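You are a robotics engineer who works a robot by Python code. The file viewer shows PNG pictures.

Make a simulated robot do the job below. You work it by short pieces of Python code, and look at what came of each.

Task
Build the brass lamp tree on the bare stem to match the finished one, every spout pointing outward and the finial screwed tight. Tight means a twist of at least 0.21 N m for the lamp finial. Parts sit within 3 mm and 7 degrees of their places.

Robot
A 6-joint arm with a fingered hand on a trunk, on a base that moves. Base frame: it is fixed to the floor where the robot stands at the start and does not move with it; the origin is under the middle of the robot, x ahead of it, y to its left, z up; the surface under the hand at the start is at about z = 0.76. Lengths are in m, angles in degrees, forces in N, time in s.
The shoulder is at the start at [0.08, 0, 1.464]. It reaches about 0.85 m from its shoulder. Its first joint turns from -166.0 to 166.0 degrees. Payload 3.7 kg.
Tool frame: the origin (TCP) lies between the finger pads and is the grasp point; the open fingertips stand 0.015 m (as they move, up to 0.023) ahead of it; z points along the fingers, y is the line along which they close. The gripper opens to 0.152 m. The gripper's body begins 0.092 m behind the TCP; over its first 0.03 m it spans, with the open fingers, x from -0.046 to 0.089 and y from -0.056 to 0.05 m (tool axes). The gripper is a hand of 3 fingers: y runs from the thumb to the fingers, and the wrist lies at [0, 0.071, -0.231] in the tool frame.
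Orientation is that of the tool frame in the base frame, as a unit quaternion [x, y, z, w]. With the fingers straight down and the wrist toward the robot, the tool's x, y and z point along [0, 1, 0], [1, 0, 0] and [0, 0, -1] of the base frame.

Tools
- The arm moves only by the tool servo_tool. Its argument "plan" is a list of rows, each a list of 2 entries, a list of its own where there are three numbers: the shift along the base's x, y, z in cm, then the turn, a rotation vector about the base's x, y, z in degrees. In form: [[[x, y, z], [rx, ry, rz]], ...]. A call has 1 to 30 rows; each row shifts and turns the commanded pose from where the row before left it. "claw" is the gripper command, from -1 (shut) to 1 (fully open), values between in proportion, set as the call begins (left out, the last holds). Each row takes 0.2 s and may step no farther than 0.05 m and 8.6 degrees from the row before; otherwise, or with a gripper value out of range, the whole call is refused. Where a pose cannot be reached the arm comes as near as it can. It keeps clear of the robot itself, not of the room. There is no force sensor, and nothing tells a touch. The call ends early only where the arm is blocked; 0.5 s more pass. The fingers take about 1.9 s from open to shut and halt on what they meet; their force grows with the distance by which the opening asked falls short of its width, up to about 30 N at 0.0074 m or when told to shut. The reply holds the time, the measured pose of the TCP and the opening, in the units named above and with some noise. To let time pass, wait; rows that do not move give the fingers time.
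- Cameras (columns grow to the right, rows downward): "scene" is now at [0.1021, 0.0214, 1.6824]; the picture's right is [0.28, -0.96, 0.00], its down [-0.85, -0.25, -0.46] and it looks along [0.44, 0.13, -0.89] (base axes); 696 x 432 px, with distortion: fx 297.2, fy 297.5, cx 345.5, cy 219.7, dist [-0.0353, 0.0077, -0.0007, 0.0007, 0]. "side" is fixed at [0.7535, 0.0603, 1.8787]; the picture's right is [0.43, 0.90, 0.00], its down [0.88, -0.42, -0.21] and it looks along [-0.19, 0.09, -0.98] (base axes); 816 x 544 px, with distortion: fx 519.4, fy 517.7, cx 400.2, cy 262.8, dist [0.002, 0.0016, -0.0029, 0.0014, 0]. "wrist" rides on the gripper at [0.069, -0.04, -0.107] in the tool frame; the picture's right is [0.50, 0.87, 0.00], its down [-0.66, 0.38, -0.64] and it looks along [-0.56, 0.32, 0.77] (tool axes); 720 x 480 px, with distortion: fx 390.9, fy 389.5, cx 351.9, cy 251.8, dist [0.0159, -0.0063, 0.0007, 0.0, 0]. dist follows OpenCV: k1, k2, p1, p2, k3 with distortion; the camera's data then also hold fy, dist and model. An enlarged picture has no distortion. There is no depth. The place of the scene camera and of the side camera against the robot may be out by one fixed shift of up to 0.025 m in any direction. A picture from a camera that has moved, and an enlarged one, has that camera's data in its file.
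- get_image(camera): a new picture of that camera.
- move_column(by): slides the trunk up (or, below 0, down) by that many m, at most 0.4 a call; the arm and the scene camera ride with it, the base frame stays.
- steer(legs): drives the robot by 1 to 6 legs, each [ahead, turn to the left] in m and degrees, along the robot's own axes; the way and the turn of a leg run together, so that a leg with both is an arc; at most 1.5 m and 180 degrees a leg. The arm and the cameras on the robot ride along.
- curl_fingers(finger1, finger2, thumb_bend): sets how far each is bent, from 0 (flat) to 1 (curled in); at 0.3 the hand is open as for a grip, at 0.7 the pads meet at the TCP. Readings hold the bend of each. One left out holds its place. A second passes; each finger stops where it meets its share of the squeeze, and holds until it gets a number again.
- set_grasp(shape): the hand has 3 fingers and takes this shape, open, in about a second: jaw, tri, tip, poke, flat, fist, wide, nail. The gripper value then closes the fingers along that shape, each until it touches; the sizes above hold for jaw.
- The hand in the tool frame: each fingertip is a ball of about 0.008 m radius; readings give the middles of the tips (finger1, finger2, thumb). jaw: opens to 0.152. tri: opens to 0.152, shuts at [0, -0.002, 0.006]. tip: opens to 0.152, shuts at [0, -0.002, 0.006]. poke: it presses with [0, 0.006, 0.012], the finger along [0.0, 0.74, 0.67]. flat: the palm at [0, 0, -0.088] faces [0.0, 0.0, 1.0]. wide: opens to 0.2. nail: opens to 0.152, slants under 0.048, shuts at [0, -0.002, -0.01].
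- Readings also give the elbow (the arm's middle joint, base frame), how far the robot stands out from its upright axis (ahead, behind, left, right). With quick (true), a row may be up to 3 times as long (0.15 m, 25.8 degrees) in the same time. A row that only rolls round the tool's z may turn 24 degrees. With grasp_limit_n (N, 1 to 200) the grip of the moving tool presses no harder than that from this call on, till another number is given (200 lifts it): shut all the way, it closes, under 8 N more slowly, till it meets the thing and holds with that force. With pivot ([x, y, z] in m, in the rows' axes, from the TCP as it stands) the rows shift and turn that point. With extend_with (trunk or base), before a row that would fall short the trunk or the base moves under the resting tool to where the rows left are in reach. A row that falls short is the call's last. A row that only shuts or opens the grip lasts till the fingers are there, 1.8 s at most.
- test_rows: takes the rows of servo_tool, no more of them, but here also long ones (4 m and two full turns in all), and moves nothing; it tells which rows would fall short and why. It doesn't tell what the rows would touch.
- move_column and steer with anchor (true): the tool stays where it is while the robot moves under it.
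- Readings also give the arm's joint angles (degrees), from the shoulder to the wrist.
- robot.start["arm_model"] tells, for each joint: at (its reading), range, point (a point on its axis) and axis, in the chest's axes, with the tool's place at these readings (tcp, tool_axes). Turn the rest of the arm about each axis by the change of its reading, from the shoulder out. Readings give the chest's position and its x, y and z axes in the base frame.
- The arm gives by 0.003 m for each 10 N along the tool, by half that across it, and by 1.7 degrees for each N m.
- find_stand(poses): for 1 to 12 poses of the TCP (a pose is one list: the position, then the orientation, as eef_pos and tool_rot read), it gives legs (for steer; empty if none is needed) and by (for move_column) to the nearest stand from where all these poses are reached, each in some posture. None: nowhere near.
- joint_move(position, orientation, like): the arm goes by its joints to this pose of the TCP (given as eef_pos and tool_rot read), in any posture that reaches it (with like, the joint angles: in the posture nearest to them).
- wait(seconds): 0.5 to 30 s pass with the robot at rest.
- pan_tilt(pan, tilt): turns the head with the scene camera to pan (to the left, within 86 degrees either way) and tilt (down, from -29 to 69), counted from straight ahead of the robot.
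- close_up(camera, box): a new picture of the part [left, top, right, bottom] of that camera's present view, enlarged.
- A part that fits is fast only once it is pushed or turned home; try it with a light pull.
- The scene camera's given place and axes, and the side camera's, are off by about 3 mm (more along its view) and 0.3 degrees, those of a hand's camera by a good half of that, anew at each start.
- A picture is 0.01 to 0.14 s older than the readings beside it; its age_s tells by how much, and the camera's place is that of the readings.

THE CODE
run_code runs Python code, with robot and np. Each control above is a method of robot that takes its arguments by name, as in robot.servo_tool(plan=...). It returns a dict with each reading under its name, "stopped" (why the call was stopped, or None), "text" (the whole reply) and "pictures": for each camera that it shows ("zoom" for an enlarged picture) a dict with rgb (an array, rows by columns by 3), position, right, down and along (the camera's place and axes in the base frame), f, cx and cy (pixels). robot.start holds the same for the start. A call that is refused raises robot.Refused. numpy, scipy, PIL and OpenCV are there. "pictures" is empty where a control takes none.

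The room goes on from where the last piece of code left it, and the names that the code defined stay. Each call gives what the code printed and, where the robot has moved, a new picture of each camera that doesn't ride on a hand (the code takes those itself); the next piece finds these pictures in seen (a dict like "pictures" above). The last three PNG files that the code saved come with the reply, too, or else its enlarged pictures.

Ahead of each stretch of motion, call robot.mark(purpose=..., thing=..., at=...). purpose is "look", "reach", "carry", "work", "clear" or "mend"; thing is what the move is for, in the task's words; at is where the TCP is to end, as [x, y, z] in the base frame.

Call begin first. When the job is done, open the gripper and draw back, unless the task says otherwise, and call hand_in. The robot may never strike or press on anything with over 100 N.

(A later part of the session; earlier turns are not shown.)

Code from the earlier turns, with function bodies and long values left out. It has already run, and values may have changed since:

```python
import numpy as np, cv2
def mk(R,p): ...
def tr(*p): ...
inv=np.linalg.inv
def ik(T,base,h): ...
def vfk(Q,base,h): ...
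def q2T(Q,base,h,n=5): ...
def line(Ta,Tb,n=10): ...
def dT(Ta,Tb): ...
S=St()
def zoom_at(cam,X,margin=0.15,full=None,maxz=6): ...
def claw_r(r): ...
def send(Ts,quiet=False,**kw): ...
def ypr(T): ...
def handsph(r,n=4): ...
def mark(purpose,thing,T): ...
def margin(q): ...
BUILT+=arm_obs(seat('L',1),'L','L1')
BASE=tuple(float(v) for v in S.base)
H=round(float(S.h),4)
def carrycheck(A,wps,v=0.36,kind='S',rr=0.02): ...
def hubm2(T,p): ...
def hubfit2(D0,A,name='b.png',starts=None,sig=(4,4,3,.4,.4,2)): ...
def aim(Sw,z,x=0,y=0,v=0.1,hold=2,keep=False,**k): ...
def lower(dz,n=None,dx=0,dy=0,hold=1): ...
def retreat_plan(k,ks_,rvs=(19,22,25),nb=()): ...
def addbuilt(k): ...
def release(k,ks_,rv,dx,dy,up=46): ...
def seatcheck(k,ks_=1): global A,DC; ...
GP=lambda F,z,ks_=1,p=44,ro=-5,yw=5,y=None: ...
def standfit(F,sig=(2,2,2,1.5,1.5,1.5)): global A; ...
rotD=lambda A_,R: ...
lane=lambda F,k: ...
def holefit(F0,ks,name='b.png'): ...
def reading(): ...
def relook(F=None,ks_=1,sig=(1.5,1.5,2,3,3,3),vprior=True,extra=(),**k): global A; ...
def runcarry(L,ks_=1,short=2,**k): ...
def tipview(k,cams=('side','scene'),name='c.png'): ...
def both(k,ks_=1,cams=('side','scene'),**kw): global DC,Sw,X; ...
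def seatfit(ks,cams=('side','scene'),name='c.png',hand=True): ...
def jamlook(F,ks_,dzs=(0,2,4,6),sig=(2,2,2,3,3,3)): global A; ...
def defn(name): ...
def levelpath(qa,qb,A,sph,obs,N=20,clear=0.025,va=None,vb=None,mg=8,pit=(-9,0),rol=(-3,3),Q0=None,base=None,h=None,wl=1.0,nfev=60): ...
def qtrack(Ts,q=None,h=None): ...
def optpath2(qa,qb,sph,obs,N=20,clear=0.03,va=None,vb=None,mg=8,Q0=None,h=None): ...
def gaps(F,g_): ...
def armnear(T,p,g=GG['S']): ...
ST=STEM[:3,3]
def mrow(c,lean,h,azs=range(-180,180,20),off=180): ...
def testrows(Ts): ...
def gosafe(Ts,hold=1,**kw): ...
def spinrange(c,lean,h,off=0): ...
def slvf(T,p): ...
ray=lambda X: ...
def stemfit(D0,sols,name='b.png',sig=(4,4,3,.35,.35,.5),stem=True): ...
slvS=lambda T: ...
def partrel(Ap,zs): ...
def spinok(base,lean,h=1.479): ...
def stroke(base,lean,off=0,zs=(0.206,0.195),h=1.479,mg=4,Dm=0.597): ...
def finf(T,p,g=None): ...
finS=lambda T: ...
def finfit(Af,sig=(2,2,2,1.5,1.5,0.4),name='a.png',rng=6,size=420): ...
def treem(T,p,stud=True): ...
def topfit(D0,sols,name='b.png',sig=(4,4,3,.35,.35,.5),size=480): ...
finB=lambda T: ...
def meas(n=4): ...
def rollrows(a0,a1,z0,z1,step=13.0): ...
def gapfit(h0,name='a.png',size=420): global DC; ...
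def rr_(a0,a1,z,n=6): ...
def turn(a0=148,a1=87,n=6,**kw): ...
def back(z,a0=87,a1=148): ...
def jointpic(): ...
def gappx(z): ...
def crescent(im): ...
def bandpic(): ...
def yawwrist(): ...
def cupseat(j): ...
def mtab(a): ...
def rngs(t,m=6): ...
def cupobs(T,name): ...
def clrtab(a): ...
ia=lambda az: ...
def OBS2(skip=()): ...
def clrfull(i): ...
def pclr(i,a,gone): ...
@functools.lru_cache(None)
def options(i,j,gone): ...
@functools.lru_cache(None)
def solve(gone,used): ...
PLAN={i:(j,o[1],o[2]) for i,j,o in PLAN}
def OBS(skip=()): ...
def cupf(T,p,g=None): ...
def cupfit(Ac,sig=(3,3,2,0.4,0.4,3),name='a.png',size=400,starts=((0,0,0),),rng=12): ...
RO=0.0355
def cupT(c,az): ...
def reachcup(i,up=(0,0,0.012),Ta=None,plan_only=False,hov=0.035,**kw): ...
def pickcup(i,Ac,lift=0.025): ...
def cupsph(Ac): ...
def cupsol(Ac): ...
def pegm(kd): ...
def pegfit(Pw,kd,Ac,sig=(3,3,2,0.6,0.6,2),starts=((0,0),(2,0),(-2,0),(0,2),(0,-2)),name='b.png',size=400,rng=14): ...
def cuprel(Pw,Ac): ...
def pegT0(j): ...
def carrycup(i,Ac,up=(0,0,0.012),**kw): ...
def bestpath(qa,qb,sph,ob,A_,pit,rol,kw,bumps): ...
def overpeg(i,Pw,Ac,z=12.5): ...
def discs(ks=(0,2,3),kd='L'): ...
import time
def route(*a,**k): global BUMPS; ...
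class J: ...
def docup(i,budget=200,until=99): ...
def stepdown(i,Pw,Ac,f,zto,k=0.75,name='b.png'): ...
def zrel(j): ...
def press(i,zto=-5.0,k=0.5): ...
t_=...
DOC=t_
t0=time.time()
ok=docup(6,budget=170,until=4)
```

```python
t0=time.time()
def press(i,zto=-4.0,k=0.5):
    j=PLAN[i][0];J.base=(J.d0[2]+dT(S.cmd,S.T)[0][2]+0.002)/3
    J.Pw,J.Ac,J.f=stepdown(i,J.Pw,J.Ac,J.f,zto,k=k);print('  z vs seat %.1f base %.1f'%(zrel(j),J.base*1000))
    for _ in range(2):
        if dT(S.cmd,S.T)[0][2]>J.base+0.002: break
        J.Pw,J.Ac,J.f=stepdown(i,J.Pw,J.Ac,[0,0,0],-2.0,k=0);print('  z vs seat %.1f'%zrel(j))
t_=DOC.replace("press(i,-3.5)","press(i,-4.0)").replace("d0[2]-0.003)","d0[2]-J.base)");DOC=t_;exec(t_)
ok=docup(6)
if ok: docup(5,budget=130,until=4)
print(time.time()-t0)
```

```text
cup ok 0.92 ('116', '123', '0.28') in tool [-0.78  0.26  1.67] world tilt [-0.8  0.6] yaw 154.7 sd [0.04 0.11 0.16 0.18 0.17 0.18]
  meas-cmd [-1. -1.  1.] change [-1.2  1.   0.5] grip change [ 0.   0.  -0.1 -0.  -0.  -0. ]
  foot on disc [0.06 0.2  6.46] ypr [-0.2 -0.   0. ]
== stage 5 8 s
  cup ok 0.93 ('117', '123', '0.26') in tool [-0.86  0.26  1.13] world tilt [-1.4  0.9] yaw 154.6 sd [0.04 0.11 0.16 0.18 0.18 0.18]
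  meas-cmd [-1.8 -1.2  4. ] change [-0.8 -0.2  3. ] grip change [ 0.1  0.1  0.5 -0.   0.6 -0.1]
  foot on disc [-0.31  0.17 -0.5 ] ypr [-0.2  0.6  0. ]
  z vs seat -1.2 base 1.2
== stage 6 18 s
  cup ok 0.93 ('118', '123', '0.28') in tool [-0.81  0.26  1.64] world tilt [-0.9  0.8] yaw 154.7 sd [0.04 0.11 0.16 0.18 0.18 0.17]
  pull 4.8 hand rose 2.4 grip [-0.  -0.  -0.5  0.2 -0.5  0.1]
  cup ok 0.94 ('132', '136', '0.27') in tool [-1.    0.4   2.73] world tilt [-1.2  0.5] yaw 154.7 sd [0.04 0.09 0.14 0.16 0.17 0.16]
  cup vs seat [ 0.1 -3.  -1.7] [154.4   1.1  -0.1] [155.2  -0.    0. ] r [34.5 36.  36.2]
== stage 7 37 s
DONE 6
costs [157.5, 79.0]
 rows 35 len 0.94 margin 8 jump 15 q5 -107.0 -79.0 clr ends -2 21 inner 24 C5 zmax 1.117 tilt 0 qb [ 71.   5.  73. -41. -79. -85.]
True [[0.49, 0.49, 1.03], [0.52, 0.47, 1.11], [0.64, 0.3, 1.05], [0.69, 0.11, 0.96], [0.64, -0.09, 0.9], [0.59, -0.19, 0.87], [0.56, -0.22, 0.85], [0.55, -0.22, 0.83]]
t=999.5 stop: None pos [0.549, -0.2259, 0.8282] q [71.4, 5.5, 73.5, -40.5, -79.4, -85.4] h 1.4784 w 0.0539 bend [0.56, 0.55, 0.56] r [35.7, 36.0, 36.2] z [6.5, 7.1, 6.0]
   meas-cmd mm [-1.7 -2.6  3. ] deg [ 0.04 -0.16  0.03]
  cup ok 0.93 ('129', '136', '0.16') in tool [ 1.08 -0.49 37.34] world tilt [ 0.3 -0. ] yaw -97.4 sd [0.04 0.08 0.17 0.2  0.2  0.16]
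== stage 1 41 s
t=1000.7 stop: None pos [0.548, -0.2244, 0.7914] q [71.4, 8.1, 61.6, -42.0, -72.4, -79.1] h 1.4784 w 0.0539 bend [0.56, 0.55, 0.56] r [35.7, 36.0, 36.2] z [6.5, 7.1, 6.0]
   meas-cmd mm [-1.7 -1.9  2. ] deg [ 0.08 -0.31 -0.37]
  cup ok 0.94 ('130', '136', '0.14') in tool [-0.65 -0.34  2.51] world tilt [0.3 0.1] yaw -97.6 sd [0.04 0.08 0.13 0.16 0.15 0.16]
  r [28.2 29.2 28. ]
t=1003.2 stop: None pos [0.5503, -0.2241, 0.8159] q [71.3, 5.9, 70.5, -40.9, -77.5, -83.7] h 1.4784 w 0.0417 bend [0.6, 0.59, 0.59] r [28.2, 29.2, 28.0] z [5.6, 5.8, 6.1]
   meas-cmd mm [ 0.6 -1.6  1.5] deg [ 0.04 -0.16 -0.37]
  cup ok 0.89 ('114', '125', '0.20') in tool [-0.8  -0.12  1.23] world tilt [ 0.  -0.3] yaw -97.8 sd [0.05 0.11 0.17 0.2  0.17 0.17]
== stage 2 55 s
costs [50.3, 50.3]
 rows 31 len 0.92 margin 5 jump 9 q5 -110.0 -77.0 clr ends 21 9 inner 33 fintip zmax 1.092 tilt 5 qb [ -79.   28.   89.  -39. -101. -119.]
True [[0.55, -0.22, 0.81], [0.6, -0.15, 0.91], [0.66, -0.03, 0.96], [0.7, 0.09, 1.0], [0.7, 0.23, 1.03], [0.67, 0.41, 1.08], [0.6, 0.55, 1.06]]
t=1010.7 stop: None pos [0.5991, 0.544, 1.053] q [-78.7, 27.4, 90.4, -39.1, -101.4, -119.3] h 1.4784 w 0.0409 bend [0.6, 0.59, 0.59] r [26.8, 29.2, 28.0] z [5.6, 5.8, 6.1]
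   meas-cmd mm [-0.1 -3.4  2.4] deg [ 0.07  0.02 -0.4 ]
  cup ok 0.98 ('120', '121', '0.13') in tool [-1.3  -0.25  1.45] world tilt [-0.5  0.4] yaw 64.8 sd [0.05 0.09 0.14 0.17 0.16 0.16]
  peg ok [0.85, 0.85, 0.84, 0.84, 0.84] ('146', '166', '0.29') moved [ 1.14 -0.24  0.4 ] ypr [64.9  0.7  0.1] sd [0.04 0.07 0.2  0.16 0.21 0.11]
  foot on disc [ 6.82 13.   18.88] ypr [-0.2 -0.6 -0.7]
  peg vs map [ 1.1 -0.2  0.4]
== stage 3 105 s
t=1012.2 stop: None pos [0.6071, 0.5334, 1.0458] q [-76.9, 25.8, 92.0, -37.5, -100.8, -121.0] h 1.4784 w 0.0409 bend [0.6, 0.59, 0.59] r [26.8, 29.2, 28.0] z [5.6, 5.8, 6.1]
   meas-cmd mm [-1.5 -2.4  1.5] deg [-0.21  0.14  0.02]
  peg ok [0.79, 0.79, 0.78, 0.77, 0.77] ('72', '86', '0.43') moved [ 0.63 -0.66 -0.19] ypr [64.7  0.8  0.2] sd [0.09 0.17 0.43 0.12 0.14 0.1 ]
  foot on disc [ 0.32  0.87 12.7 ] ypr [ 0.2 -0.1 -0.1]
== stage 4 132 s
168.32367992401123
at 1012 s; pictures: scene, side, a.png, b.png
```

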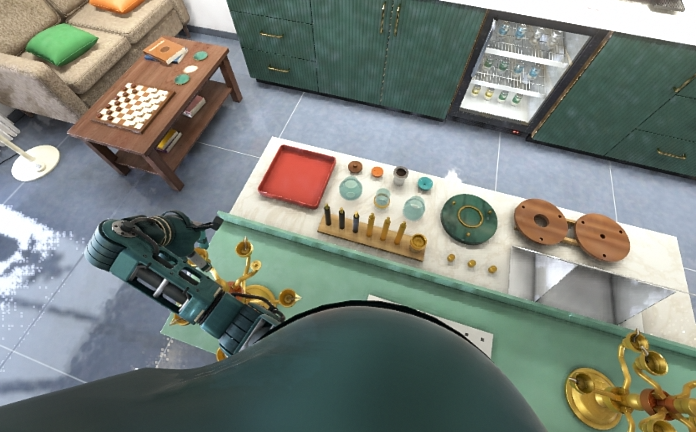

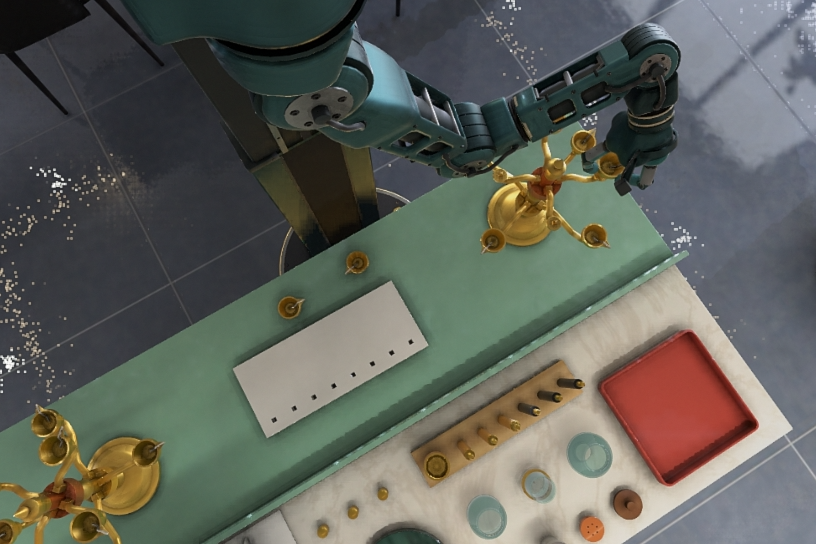

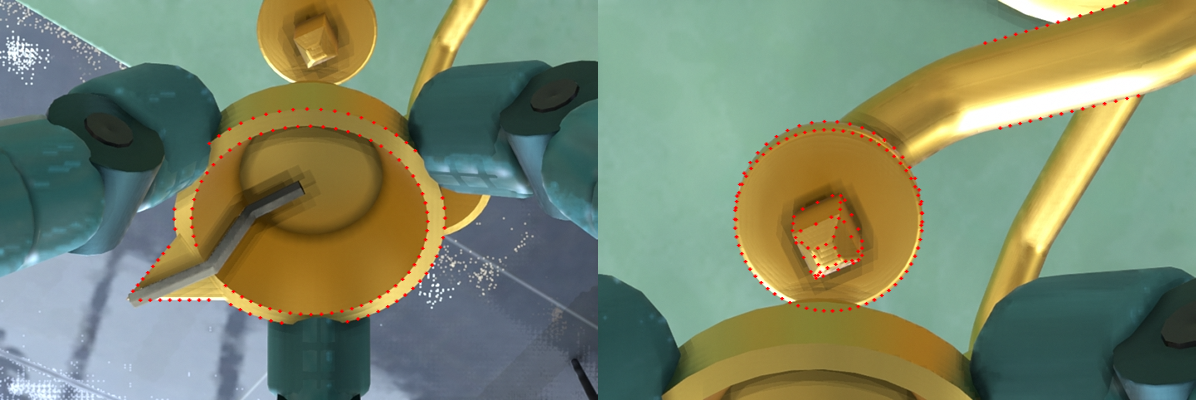

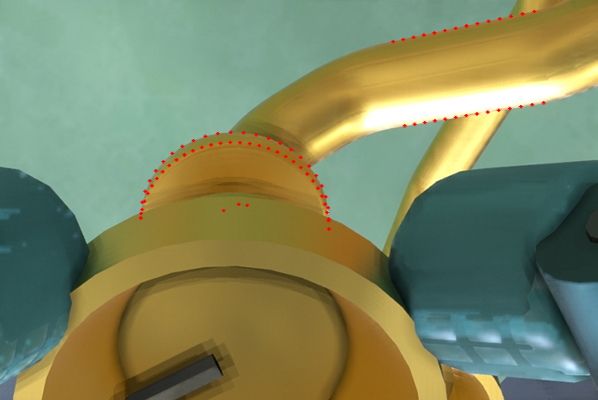

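```python
t0=time.time()
ok=docup(5)
if ok: docup(4,budget=130,until=4)
print(time.time()-t0)
```

```text
cup ok 0.95 ('118', '122', '0.13') in tool [-1.18 -0.26  1.4 ] world tilt [0.6 0.4] yaw 64.9 sd [0.05 0.09 0.14 0.17 0.16 0.16]
  meas-cmd [ 1.1 -2.8  1.2] change [ 2.6 -0.4 -0.3] grip change [-0.1 -0.1  0.1  0.3 -0.1  0. ]
  foot on disc [0.04 0.31 5.75] ypr [ 0.2 -0.2  0.2]
== stage 5 8 s
  cup ok 0.98 ('123', '124', '0.16') in tool [-1.22 -0.18  0.96] world tilt [0.5 1.1] yaw 65.0 sd [0.05 0.09 0.13 0.16 0.15 0.16]
  meas-cmd [-1.3 -0.6  4. ] change [-2.4  2.2  2.8] grip change [-0.   0.1  0.4 -0.4  0.6  0. ]
  foot on disc [-0.35  0.03 -0.72] ypr [ 0.2  0.4 -0.2]
  z vs seat -1.4 base 1.5
== stage 6 19 s
  cup ok 0.97 ('120', '122', '0.14') in tool [-1.17 -0.16  1.28] world tilt [0.5 0.7] yaw 64.9 sd [0.05 0.09 0.14 0.17 0.15 0.16]
  pull 4.5 hand rose 2.5 grip [-0.  -0.  -0.3  0.2 -0.3 -0.1]
  cup ok 0.99 ('136', '136', '0.14') in tool [-0.85 -0.01  1.69] world tilt [0.3 0.9] yaw 64.7 sd [0.04 0.08 0.12 0.15 0.14 0.15]
  cup vs seat [ 1.1 -1.8 -0.7] [64.8  1.1 -0.1] [65.2 -0.   0. ] r [34.1 35.7 35. ]
== stage 7 39 s
DONE 5
costs [36.2, 36.2]
 rows 24 len 0.80 margin 6 jump 12 q5 -107.0 -40.0 clr ends 1 22 inner 25 C4 zmax 1.085 tilt 0 qb [  70.  -24.  100.  -22.  -40. -145.]
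True [[0.61, 0.53, 1.03], [0.64, 0.47, 1.09], [0.68, 0.27, 1.03], [0.66, 0.08, 0.97], [0.57, -0.07, 0.89]]
t=1022.2 stop: None pos [0.5439, -0.0988, 0.8282] q [70.9, -24.4, 101.1, -21.2, -40.6, -146.3] h 1.4784 w 0.0553 bend [0.56, 0.55, 0.55] r [35.9, 35.7, 35.0] z [6.6, 6.0, 6.2]
   meas-cmd mm [-0.4 -1.6  3. ] deg [-0.11 -0.35 -0.08]
  cup ok 0.90 ('125', '136', '0.17') in tool [ 2.63 -0.12 38.96] world tilt [ 0.4 -0. ] yaw 92.6 sd [0.05 0.08 0.18 0.23 0.21 0.17]
== stage 1 29 s
t=1023.5 stop: None pos [0.5411, -0.0992, 0.7923] q [71.8, -22.0, 90.7, -24.6, -32.9, -142.4] h 1.4784 w 0.0553 bend [0.56, 0.55, 0.55] r [35.9, 35.7, 35.0] z [6.6, 6.0, 6.2]
   meas-cmd mm [-0.6 -1.7  4.6] deg [ 0.01 -0.34 -0.08]
  cup ok 0.90 ('125', '136', '0.16') in tool [-0.44 -0.69  2.09] world tilt [0.4 0. ] yaw 92.7 sd [0.04 0.08 0.13 0.16 0.16 0.16]
  r [27.4 30.2 29.8]
t=1025.8 stop: None pos [0.5407, -0.0999, 0.8164] q [72.4, -23.8, 97.6, -21.2, -37.4, -146.8] h 1.4784 w 0.043 bend [0.61, 0.59, 0.58] r [26.2, 30.2, 28.6] z [5.8, 6.4, 5.1]
   meas-cmd mm [-1.  -2.4  3.7] deg [-0.11 -0.35 -0.08]
  cup ok 0.87 ('110', '124', '0.20') in tool [-0.65  0.3   1.35] world tilt [ 0.5 -0.3] yaw 93.7 sd [0.05 0.1  0.15 0.19 0.19 0.18]
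== stage 2 47 s
costs [34.8, 34.8]
 rows 28 len 0.69 margin 4 jump 10 q5 -103.0 -37.0 clr ends 19 8 inner 26 S2p zmax 1.070 tilt 8 qb [ -84.   -8.  139.  -16.  -93. -161.]
True [[0.54, -0.1, 0.81], [0.62, -0.05, 0.91], [0.68, 0.08, 0.98], [0.66, 0.2, 1.02], [0.61, 0.3, 1.05], [0.53, 0.37, 1.07]]
t=1032.3 stop: None pos [0.5159, 0.3704, 1.0537] q [-83.7, -8.1, 139.7, -15.7, -93.6, -160.7] h 1.4784 w 0.0428 bend [0.61, 0.59, 0.58] r [26.2, 30.2, 28.6] z [5.8, 6.4, 5.1]
   meas-cmd mm [-0.9 -0.5  2.9] deg [ 0.2   0.26 -0.09]
  cup ok 0.94 ('118', '124', '0.14') in tool [-0.93 -0.08  1.33] world tilt [-0.1 -0.2] yaw -114.7 sd [0.05 0.09 0.15 0.18 0.16 0.16]
  peg ok [0.93, 0.93, 0.93, 0.93, 0.93] ('158', '164', '0.31') moved [ 1.    0.58 -0.24] ypr [-115.2    1.     0.1] sd [0.05 0.08 0.21 0.17 0.2  0.12]
  foot on disc [  5.37 -14.28  20.4 ] ypr [ 0.6 -0.8 -0.2]
  peg vs map [ 1.   0.6 -0.2]
== stage 3 99 s
t=1033.8 stop: None pos [0.5304, 0.3674, 1.0453] q [-80.2, -9.3, 138.5, -14.1, -90.5, -162.5] h 1.4784 w 0.0431 bend [0.61, 0.59, 0.58] r [26.2, 30.2, 28.6] z [5.8, 6.4, 5.1]
   meas-cmd mm [-1.4 -2.1  2.3] deg [-0.28  0.34  0.01]
  peg ok [0.91, 0.9, 0.9, 0.9, 0.89] ('75', '80', '0.31') moved [0.48 0.31 1.1 ] ypr [-115.2    1.     0. ] sd [0.1  0.18 0.47 0.12 0.15 0.1 ]
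  foot on disc [ 0.51 -0.32 11.41] ypr [-0.1  0.   0.1]
== stage 4 121 s
159.76847004890442
at 1034 s; pictures: scene, side, a.png, b.png
```

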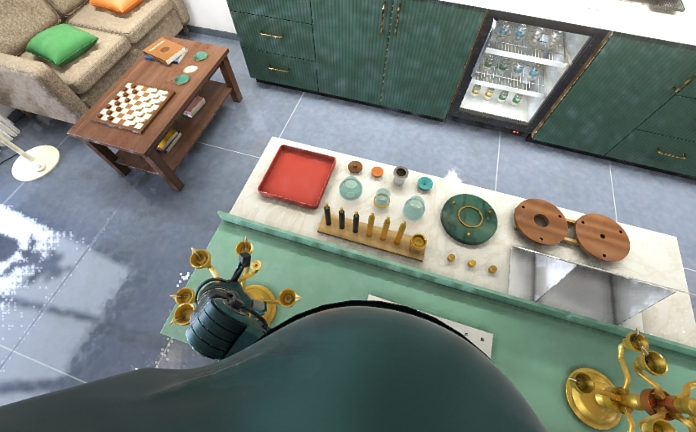

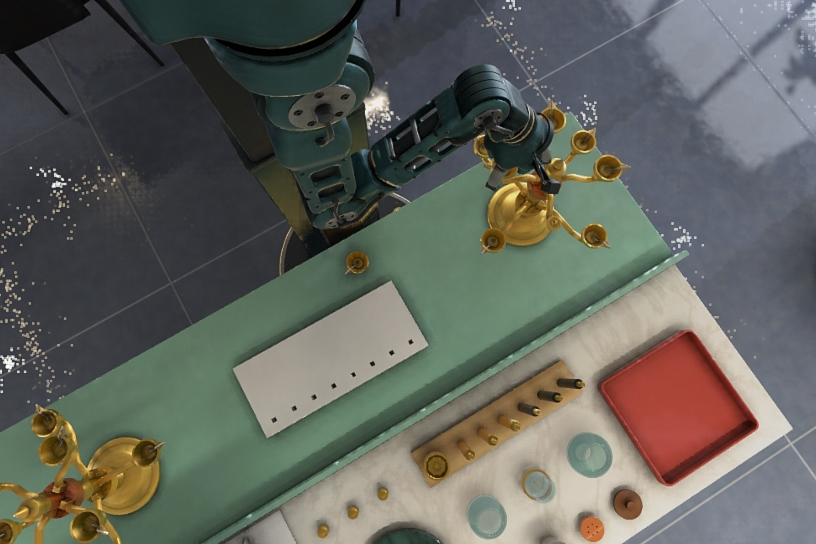

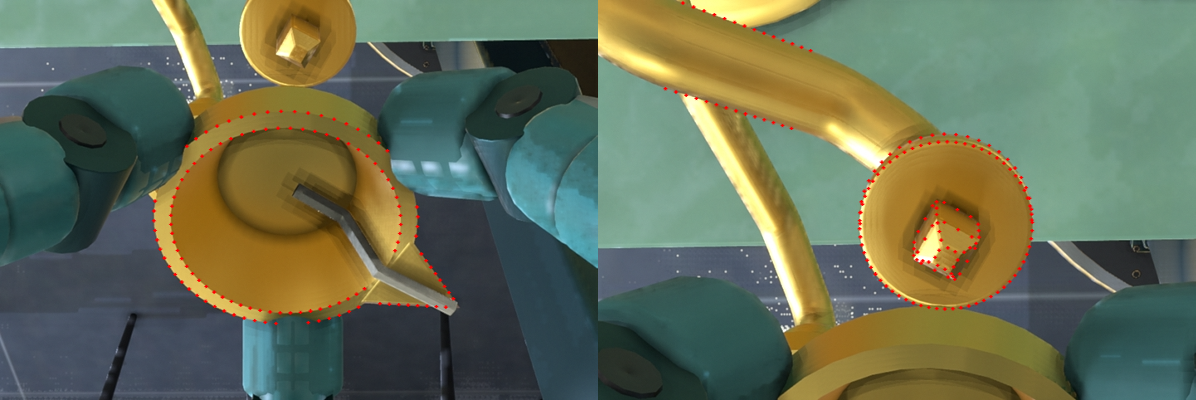

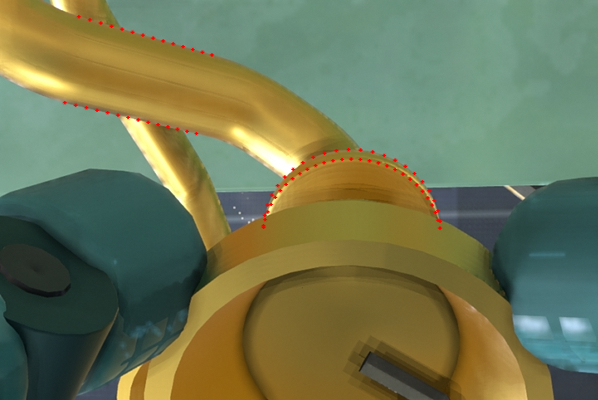

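```python
t0=time.time()
t_=DOC.replace("T=tr(0,0,-0.0015)@S.cmd","T=tr(0,0,-0.0025)@S.cmd");DOC=t_;exec(t_)
ok=docup(4)
if ok: docup(2,budget=130,until=4)
print(time.time()-t0)
```

```text
cup ok 0.94 ('118', '124', '0.14') in tool [-0.99 -0.11  1.24] world tilt [-0.6 -0.6] yaw -115.2 sd [0.05 0.09 0.14 0.18 0.16 0.17]
  meas-cmd [-1.9 -2.5  3.2] change [-0.5 -0.4  0.9] grip change [-0.  -0.1  0.1  0.2 -0.2  0. ]
  foot on disc [ 0.19 -0.05  7.  ] ypr [-0.  -0.2  0.3]
== stage 5 9 s
  cup ok 0.90 ('118', '129', '0.13') in tool [-0.99  0.09  0.66] world tilt [-0.9 -1.1] yaw -115.1 sd [0.05 0.09 0.14 0.17 0.16 0.16]
  meas-cmd [-1.2 -3.   4.1] change [ 0.8 -0.5  0.9] grip change [ 0.2 -0.   0.6  0.1  0.6  0.1]
  foot on disc [-0.02  0.   -2.52] ypr [0.  0.4 0.3]
  z vs seat -2.3 base 2.5
  cup ok 0.92 ('123', '131', '0.14') in tool [-0.94  0.2   0.14] world tilt [-1.  -0.9] yaw -115.2 sd [0.05 0.09 0.14 0.17 0.16 0.16]
  meas-cmd [-0.3 -2.9  6.4] change [0.9 0.2 2.3] grip change [ 0.1  0.1  0.5  0.2 -0.1 -0. ]
  foot on disc [ 0.12  0.16 -1.71] ypr [-0.   0.3  0.5]
  z vs seat -1.5
== stage 6 33 s
  cup ok 0.91 ('119', '129', '0.13') in tool [-0.95  0.02  0.89] world tilt [-1.  -0.8] yaw -115.1 sd [0.05 0.09 0.14 0.17 0.16 0.16]
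  pull 5.9 hand rose 2.2 grip [-0.2 -0.  -0.8  0.  -0.   0.1]
  cup ok 0.94 ('130', '136', '0.14') in tool [-0.87 -0.09 -1.15] world tilt [-0.8 -1. ] yaw -115.0 sd [0.04 0.08 0.12 0.16 0.15 0.16]
  cup vs seat [ 0.5  1.9 -0.2] [-115.1    1.2    0.1] [-114.8   -0.     0. ] r [33.2 34.4 33.4]
== stage 7 52 s
DONE 4
costs [23.9, 23.9]
 rows 21 len 0.51 margin 7 jump 15 q5 -108.0 -86.0 clr ends 1 21 inner 17 C6 zmax 1.083 tilt 0 qb [-152.  -40.  106.    4. -106.    5.]
True [[0.53, 0.37, 1.03], [0.48, 0.36, 1.08], [0.46, 0.2, 0.95], [0.5, 0.1, 0.87], [0.52, 0.08, 0.84]]
t=1044.4 stop: None pos [0.5141, 0.0718, 0.8262] q [-158.0, -40.1, 106.3, 7.8, -105.7, 11.4] h 1.4778 w 0.0568 bend [0.56, 0.56, 0.55] r [35.8, 35.3, 35.7] z [5.8, 6.0, 5.3]
   meas-cmd mm [-2.5 -3.7  1. ] deg [ 0.18 -0.3  -0.26]
  cup ok 0.97 ('134', '136', '0.12') in tool [ 1.13  1.07 37.86] world tilt [0.3 0.2] yaw -68.2 sd [0.08 0.04 0.16 0.19 0.21 0.13]
== stage 1 50 s
t=1045.9 stop: None pos [0.5141, 0.073, 0.7915] q [-159.3, -36.6, 96.2, 8.4, -99.0, 11.5] h 1.4778 w 0.0568 bend [0.56, 0.56, 0.55] r [35.8, 35.3, 35.7] z [5.8, 6.0, 5.3]
   meas-cmd mm [-1.  -2.   2.7] deg [ 0.18 -0.29 -0.36]
  cup ok 0.98 ('135', '136', '0.13') in tool [-0.33  0.06  1.83] world tilt [0.3 0.1] yaw -68.1 sd [0.07 0.04 0.12 0.15 0.16 0.11]
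  r [28.  27.6 29.8]
t=1048.2 stop: None pos [0.5154, 0.0717, 0.8173] q [-159.5, -39.1, 103.5, 8.6, -103.6, 12.4] h 1.4778 w 0.0444 bend [0.6, 0.59, 0.58] r [28.0, 27.6, 29.8] z [5.8, 5.9, 4.8]
   meas-cmd mm [ 0.3 -3.3  3.5] deg [ 0.18 -0.29 -0.36]
  cup ok 0.98 ('126', '127', '0.13') in tool [-0.36  0.16  0.84] world tilt [0.8 0.1] yaw -67.9 sd [0.08 0.04 0.13 0.17 0.18 0.12]
== stage 2 69 s
costs [39.1, 39.1]
 rows 24 len 0.65 margin 5 jump 12 q5 -110.0 -101.0 clr ends 20 9 inner 29 fintip zmax 1.116 tilt 8 qb [ -69.   10.  118.  -35. -101. -135.]
True [[0.52, 0.07, 0.81], [0.5, 0.09, 0.85], [0.46, 0.17, 0.93], [0.44, 0.32, 1.05], [0.58, 0.41, 1.12]]
t=1053.9 stop: None pos [0.6412, 0.4223, 1.0535] q [-68.6, 9.4, 119.0, -34.8, -101.9, -135.7] h 1.4778 w 0.043 bend [0.6, 0.6, 0.58] r [28.0, 27.6, 29.8] z [5.8, 5.9, 4.8]
   meas-cmd mm [-0.6 -4.   3.3] deg [ 0.1  -0.08 -0.13]
  cup ok 0.94 ('120', '126', '0.13') in tool [-0.57  0.42  1.13] world tilt [0.2 0.2] yaw -25.1 sd [0.08 0.04 0.13 0.17 0.19 0.12]
  peg ok [0.87, 0.87, 0.87, 0.87, 0.66] ('123', '136', '0.35') moved [ 0.73 -1.03 -0.04] ypr [-24.7   0.9   0. ] sd [0.08 0.04 0.22 0.23 0.22 0.24]
  foot on disc [-14.4    5.6   19.83] ypr [-0.4 -0.8 -0.3]
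  peg vs map [ 0.7 -1.  -0. ]
== stage 3 131 s
t=1055.4 stop: None pos [0.6514, 0.4115, 1.0436] q [-65.6, 7.5, 119.6, -32.2, -99.5, -136.5] h 1.4778 w 0.0428 bend [0.6, 0.6, 0.58] r [27.3, 27.6, 29.8] z [6.9, 5.9, 4.8]
   meas-cmd mm [-1.4 -3.4  1. ] deg [ 0.02  0.18 -0.27]
  peg ok [0.86, 0.86, 0.85, 0.85, 0.42] ('35', '39', '0.42') moved [ 0.56 -0.19 -0.24] ypr [-24.7   1.    0.1] sd [0.26 0.09 0.63 0.15 0.15 0.3 ]
  foot on disc [-0.6  -0.06 12.73] ypr [ 0. -0. -0.]
== stage 4 157 s
209.25635051727295
at 1055 s; pictures: scene, side, a.png, b.png
```

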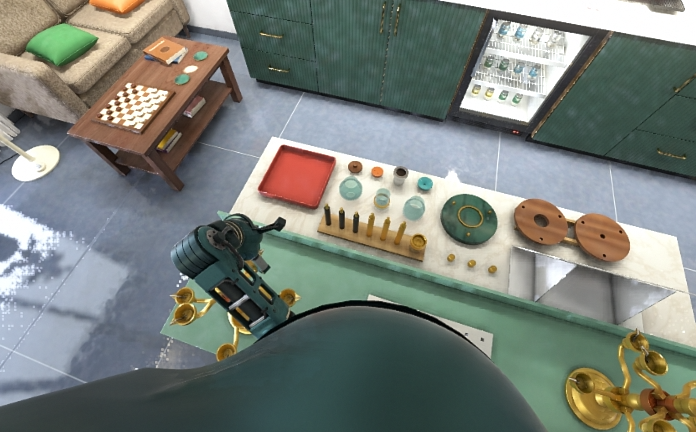

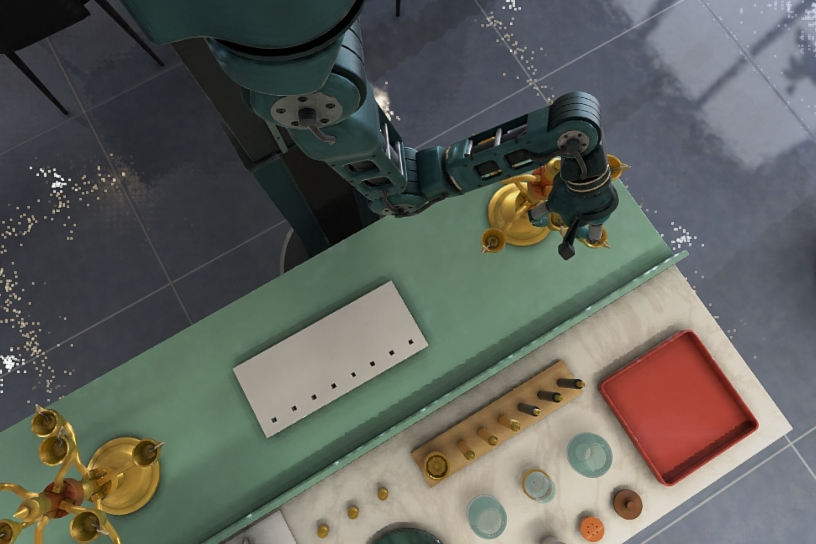

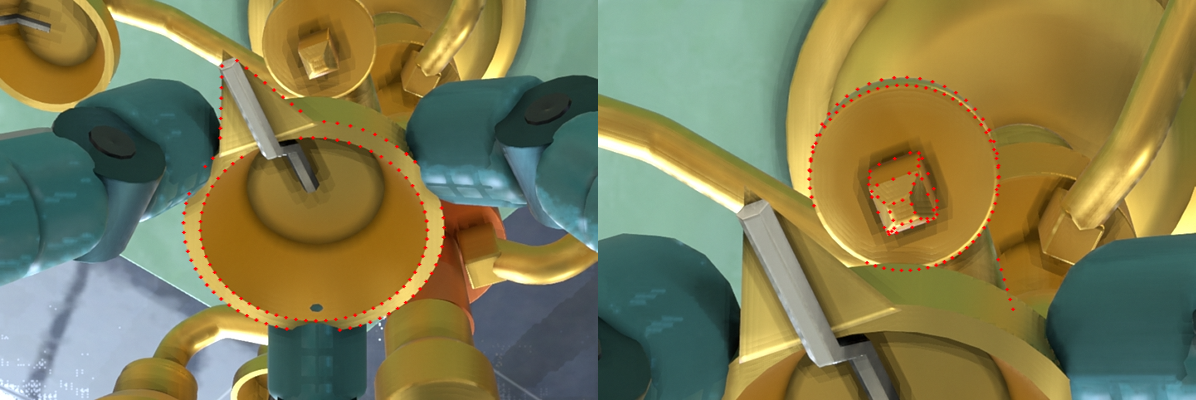

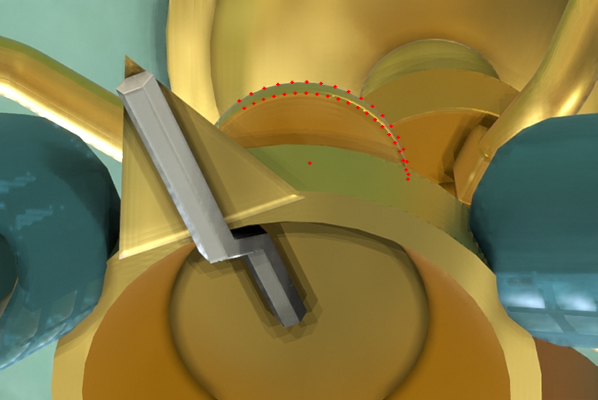

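```python
t0=time.time()
ok=docup(2)
print(time.time()-t0)
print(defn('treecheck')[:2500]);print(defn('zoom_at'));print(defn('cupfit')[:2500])
```

```text
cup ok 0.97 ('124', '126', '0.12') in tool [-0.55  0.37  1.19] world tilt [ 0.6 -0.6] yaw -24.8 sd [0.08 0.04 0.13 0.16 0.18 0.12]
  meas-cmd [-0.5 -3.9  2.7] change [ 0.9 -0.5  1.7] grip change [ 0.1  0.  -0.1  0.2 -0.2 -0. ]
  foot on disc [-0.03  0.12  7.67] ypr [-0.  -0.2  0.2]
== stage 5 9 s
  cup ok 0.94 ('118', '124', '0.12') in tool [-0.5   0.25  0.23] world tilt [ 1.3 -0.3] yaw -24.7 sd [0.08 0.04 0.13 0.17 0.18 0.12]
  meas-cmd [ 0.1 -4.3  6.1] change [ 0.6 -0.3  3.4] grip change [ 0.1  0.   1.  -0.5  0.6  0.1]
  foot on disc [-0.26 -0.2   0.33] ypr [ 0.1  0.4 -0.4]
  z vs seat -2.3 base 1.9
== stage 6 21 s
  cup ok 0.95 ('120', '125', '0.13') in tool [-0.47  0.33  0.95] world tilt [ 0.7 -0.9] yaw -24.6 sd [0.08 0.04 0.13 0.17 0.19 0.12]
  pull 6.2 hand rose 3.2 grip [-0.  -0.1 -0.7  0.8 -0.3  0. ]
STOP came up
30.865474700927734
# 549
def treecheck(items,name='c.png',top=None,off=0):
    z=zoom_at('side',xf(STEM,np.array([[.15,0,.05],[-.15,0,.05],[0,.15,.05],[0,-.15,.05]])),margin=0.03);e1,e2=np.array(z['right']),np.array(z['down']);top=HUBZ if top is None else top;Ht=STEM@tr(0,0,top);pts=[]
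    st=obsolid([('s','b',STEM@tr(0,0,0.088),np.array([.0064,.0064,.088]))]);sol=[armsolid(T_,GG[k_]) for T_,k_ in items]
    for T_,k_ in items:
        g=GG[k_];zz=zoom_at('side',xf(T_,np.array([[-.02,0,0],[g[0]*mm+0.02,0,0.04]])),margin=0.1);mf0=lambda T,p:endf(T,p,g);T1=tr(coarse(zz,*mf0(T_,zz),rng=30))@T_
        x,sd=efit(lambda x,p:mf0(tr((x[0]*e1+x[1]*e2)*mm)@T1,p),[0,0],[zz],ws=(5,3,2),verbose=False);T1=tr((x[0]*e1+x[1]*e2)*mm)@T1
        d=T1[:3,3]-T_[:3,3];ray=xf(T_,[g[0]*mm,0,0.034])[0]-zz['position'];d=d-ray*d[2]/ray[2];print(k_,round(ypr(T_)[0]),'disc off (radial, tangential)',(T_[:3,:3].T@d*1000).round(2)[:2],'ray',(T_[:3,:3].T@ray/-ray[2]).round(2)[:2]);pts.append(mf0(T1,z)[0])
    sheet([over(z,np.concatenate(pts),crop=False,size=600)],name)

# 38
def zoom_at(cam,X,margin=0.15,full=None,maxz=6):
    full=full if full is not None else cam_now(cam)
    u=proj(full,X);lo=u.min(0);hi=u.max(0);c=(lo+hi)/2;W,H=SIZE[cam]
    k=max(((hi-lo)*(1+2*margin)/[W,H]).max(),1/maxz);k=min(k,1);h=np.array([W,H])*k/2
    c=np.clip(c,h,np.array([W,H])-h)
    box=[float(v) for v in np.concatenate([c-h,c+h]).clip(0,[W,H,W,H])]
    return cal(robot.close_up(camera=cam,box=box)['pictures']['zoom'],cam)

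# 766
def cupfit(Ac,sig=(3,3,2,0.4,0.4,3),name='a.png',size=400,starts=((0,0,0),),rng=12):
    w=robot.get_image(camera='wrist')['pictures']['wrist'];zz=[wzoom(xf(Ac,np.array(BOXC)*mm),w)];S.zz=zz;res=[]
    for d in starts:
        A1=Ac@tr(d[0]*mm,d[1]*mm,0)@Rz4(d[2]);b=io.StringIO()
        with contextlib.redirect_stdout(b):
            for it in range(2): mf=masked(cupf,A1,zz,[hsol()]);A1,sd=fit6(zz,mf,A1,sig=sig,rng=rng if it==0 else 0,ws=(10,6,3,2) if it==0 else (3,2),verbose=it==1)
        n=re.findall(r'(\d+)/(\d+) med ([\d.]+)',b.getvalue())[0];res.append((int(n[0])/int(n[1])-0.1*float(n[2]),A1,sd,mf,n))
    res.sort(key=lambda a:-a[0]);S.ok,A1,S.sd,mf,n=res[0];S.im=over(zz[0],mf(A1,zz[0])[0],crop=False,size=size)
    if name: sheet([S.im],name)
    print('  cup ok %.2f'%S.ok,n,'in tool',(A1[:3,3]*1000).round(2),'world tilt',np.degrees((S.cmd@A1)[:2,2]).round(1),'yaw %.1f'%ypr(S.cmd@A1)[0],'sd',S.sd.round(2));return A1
at 1059 s; pictures: scene, side, 3073_zoom.png, 3076_zoom.png, 3079_zoom.png
```

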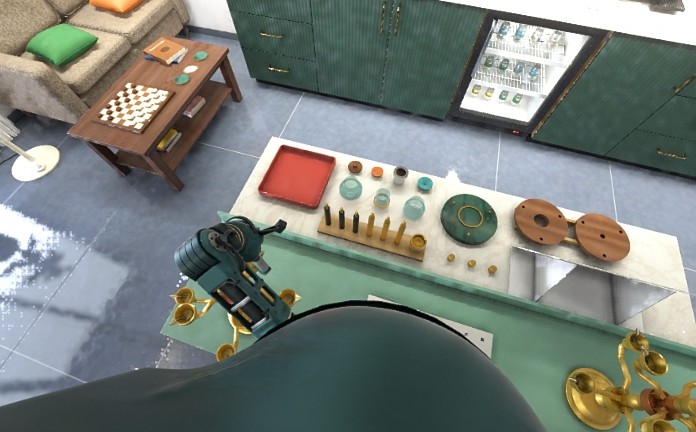

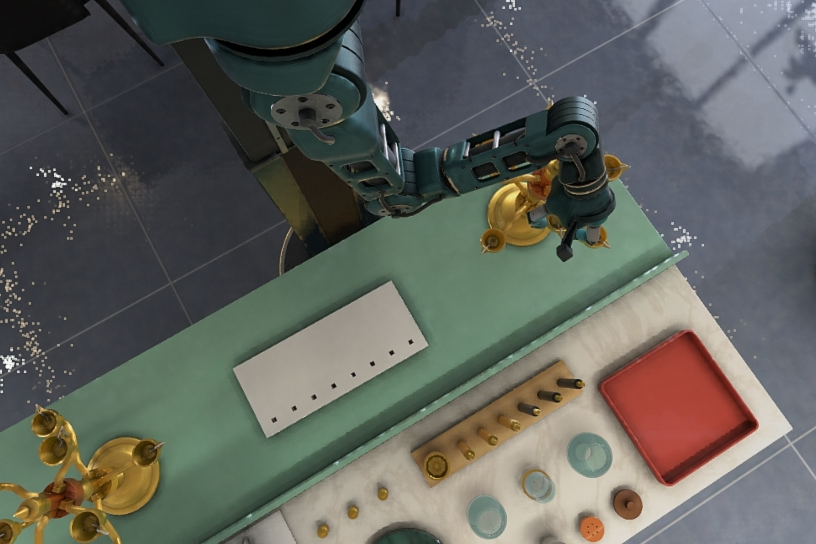

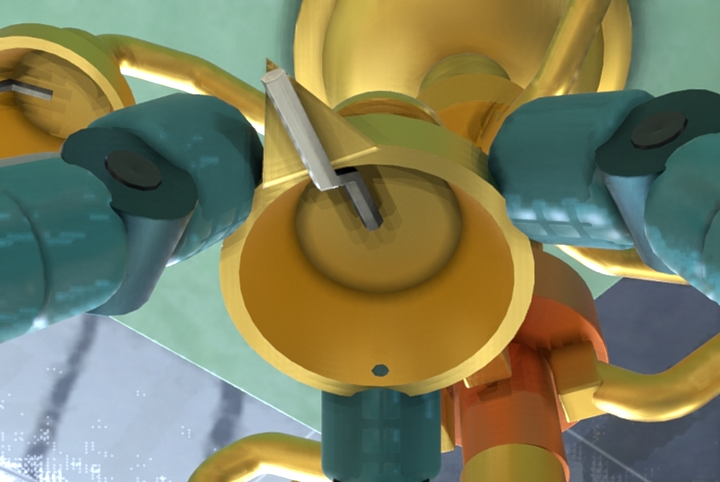

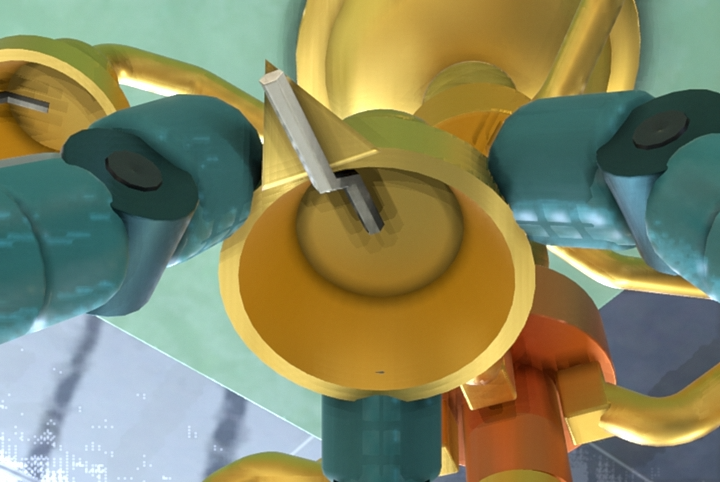

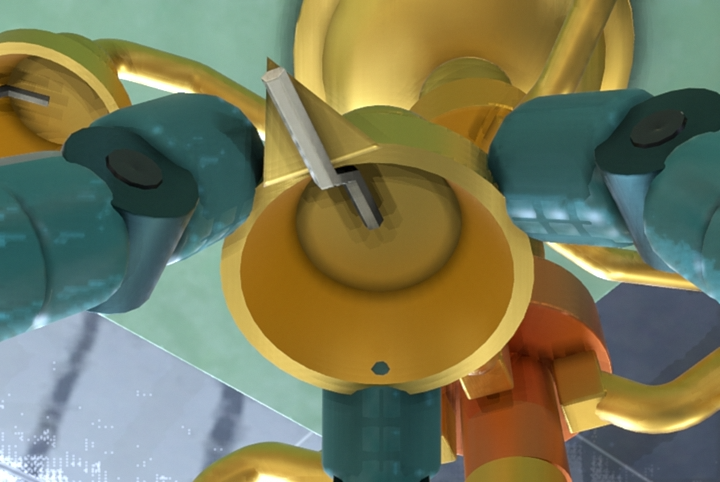

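```python
t0=time.time()
T0=S.cmd;T=tr(0,0,-0.0045)@T0;mark('work','cup',T)
send([T0,line(T0,T,2)[1],T,T],quiet=True);J.Ac=cupfit(J.Ac,sig=(2,2,2,2,2,2),name=None,rng=6);print('meas-cmd',(dT(S.cmd,S.T)[0]*1000).round(1),'z vs seat %.1f'%zrel(7))
Th=tr(0.0,-0.27,0.11)@S.cmd
mark('clear','cup',Th);T=tr(0,0,0.001)@S.cmd;send([S.cmd,T,T,T],quiet=True,claw=claw_r(RO))
A=cupfit(J.Ac,sig=(2,2,2,2,2,2),name='a.png',rng=6);W=S.T@A;print('  cup vs seat',((inv(cupseat(7))@W)[:3,3]*1000).round(1),ypr(W).round(1),ypr(cupseat(7)).round(1),'r',(S.rt*1000).round(1))
BUILT.extend(cupobs(cupseat(7),'C7'))
Th=tr(0.03,-0.27,0.09)@S.cmd
s_=[q for q in ik(Th,BASE,H)[0] if q[4]<0];print([(q.round(0),round(margin(q))) for q in s_])
qb=max(s_,key=margin)
Ts,ok=route(Th,handsph(RO),up=(0,0,0.035),dn=(0,0,0),qb=qb,N=14);print(ok,[T[:3,3].round(2).tolist() for T in Ts[::3]])
print(time.time()-t0)
```

```text
cup ok 0.93 ('118', '125', '0.11') in tool [-0.49  0.21  0.45] world tilt [ 1.1 -0.4] yaw -24.7 sd [0.08 0.04 0.13 0.17 0.18 0.13]
meas-cmd [-0.6 -4.   4.5] z vs seat -2.4
  cup ok 0.94 ('129', '136', '0.13') in tool [-0.63 -0.21 -0.83] world tilt [ 1.  -0.4] yaw -24.7 sd [0.07 0.04 0.12 0.16 0.17 0.13]
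  cup vs seat [ 1.4 -0.3 -0. ] [-25.1   1.1  -0. ] [-24.8  -0.    0. ] r [35.3 36.  35.8]
[(array([  -6.,  -10.,  161.,    4., -110.,  179.]), -14)]
costs [53.4, 53.4]
 rows 52 len 0.41 margin -14 jump 8 q5 -110.0 -96.0 clr ends 1 200 inner 16 C7 zmax 1.117 tilt 0 qb [  -6.  -10.  161.    4. -110.  179.]
costs [53.4, 53.4]
 rows 52 len 0.41 margin -14 jump 8 q5 -110.0 -96.0 clr ends 1 200 inner 16 C7 zmax 1.117 tilt 0 qb [  -6.  -10.  161.    4. -110.  179.]
False [[0.65, 0.41, 1.03], [0.65, 0.42, 1.06], [0.66, 0.42, 1.07], [0.67, 0.41, 1.08], [0.68, 0.41, 1.09], [0.7, 0.4, 1.09], [0.71, 0.39, 1.08], [0.73, 0.37, 1.08], [0.74, 0.35, 1.06], [0.74, 0.33, 1.05], [0.75, 0.3, 1.05], [0.74, 0.28, 1.05], [0.74, 0.25, 1.05], [0.73, 0.22, 1.06], [0.72, 0.2, 1.07], [0.71, 0.18, 1.09], [0.69, 0.16, 1.1], [0.68, 0.15, 1.11]]
46.11278581619263
at 1062 s; pictures: scene, side, a.png
```

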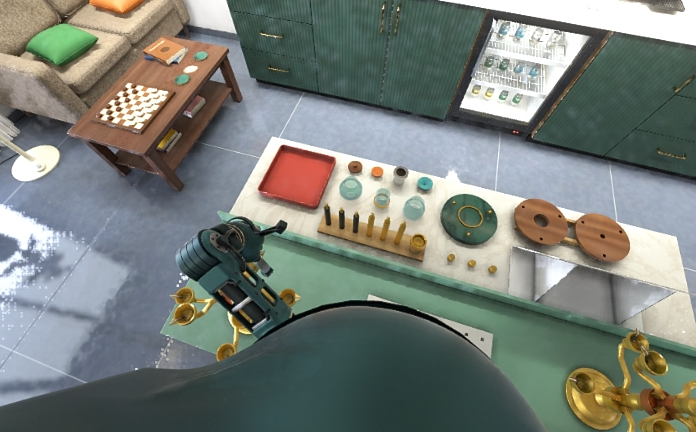

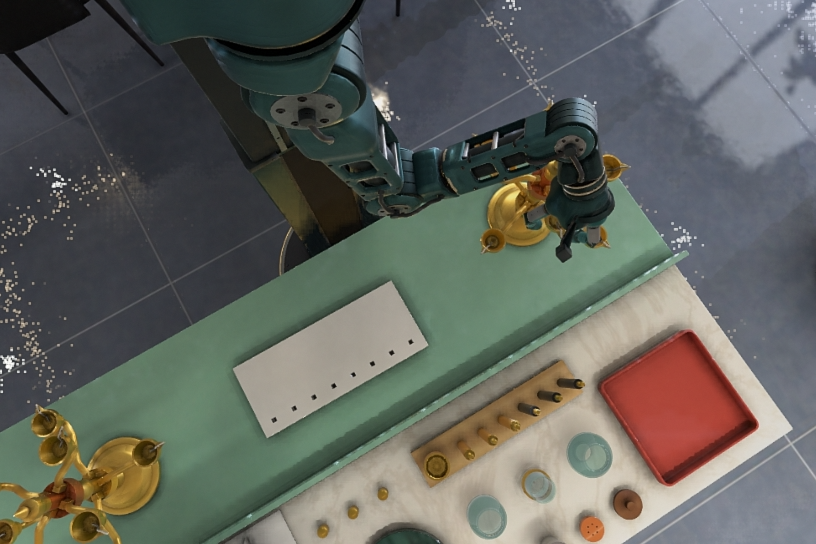

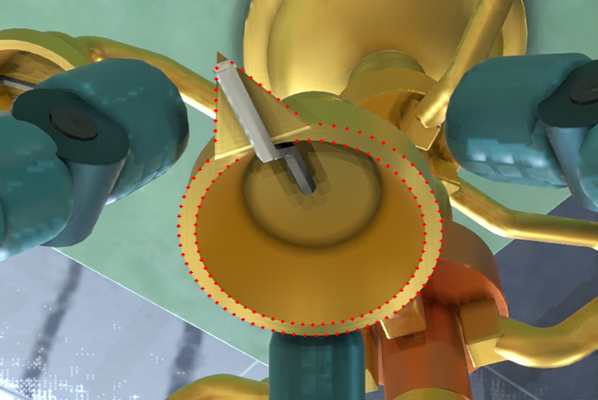

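```python
t0=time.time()
qa=qtrack([S.cmd])[0] if False else None
qb=np.array([-25.,-2,120,-25,-98,-128]);Th=q2T(qb[None],BASE,H)[0];print(Th[:3,3].round(3))
Ts,ok=route(Th,handsph(RO),up=(0,0,0.035),dn=(0,0,0),qb=qb,N=14);print(ok,[T[:3,3].round(2).tolist() for T in Ts[::3]])
if ok:
    mark('clear','lamp tree',Th);print(gosafe(Ts,hold=1))
    z1=zoom_at('side',np.array([ST+[a,b,c] for a in(-.16,.16) for b in(-.16,.16) for c in(0,0.2)]),margin=0.0)
    z2=zoom_at('scene',np.array([ST+[a,b,c] for a in(-.14,.14) for b in(-.14,.14) for c in(-.05,0.25)]),margin=0.0)
    from PIL import Image
    Image.fromarray(z1['rgb']).save('a.png');Image.fromarray(z2['rgb']).save('b.png')
print(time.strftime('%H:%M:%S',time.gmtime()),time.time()-t0)
```

```text
Traceback (most recent call last):
  File "code789", line 3, in <module>
    qb=np.array([-25.,-2,120,-25,-98,-128]);Th=q2T(qb[None],BASE,H)[0];print(Th[:3,3].round(3))
                                               ~~~^^^^^^^^^^^^^^^^^
ValueError: `x` must contain at least 2 elements.
at 1062 s; pictures: none, as the robot has not moved
```

```python
t0=time.time()
qb=np.array([-25.,-2,120,-25,-98,-128]);Pp_,R_=vfk(qb,BASE,H)[:2];Th=mk(R_[0],Pp_[0]);print(Th[:3,3].round(3))
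Ts,ok=route(Th,handsph(RO),up=(0,0,0.035),dn=(0,0,0),qb=qb,N=14);print(ok,[T[:3,3].round(2).tolist() for T in Ts[::3]])
if ok:
    mark('clear','lamp tree',Th);print(gosafe(Ts,hold=1))
    z1=zoom_at('side',np.array([ST+[a,b,c] for a in(-.16,.16) for b in(-.16,.16) for c in(0,0.2)]),margin=0.0)
    z2=zoom_at('scene',np.array([ST+[a,b,c] for a in(-.14,.14) for b in(-.14,.14) for c in(-.05,0.25)]),margin=0.0)
    from PIL import Image
    Image.fromarray(z1['rgb']).save('a.png');Image.fromarray(z2['rgb']).save('b.png')
print(time.time()-t0)
```

```text
[0.752 0.227 0.99 ]
costs [3.3, 3.3]
 rows 11 len 0.29 margin 8 jump 7 q5 -107.0 -96.0 clr ends 1 74 inner 22 C7 zmax 1.087 tilt 0 qb [ -25.   -2.  120.  -25.  -98. -128.]
True [[0.65, 0.41, 1.03], [0.65, 0.41, 1.07], [0.7, 0.33, 1.07], [0.74, 0.25, 1.01]]
t=1064.5 stop: None pos [0.75, 0.2242, 0.9936] q [-24.5, -2.1, 120.9, -25.0, -98.7, -128.6] h 1.4784 w 0.0549 bend [0.56, 0.56, 0.56] r [35.3, 36.0, 36.4] z [6.8, 6.4, 7.0]
   meas-cmd mm [-1.6 -3.3  3.5] deg [ 0.04  0.09 -0.24]
True
25.753175735473633
at 1065 s; pictures: scene, side, a.png, b.png
```

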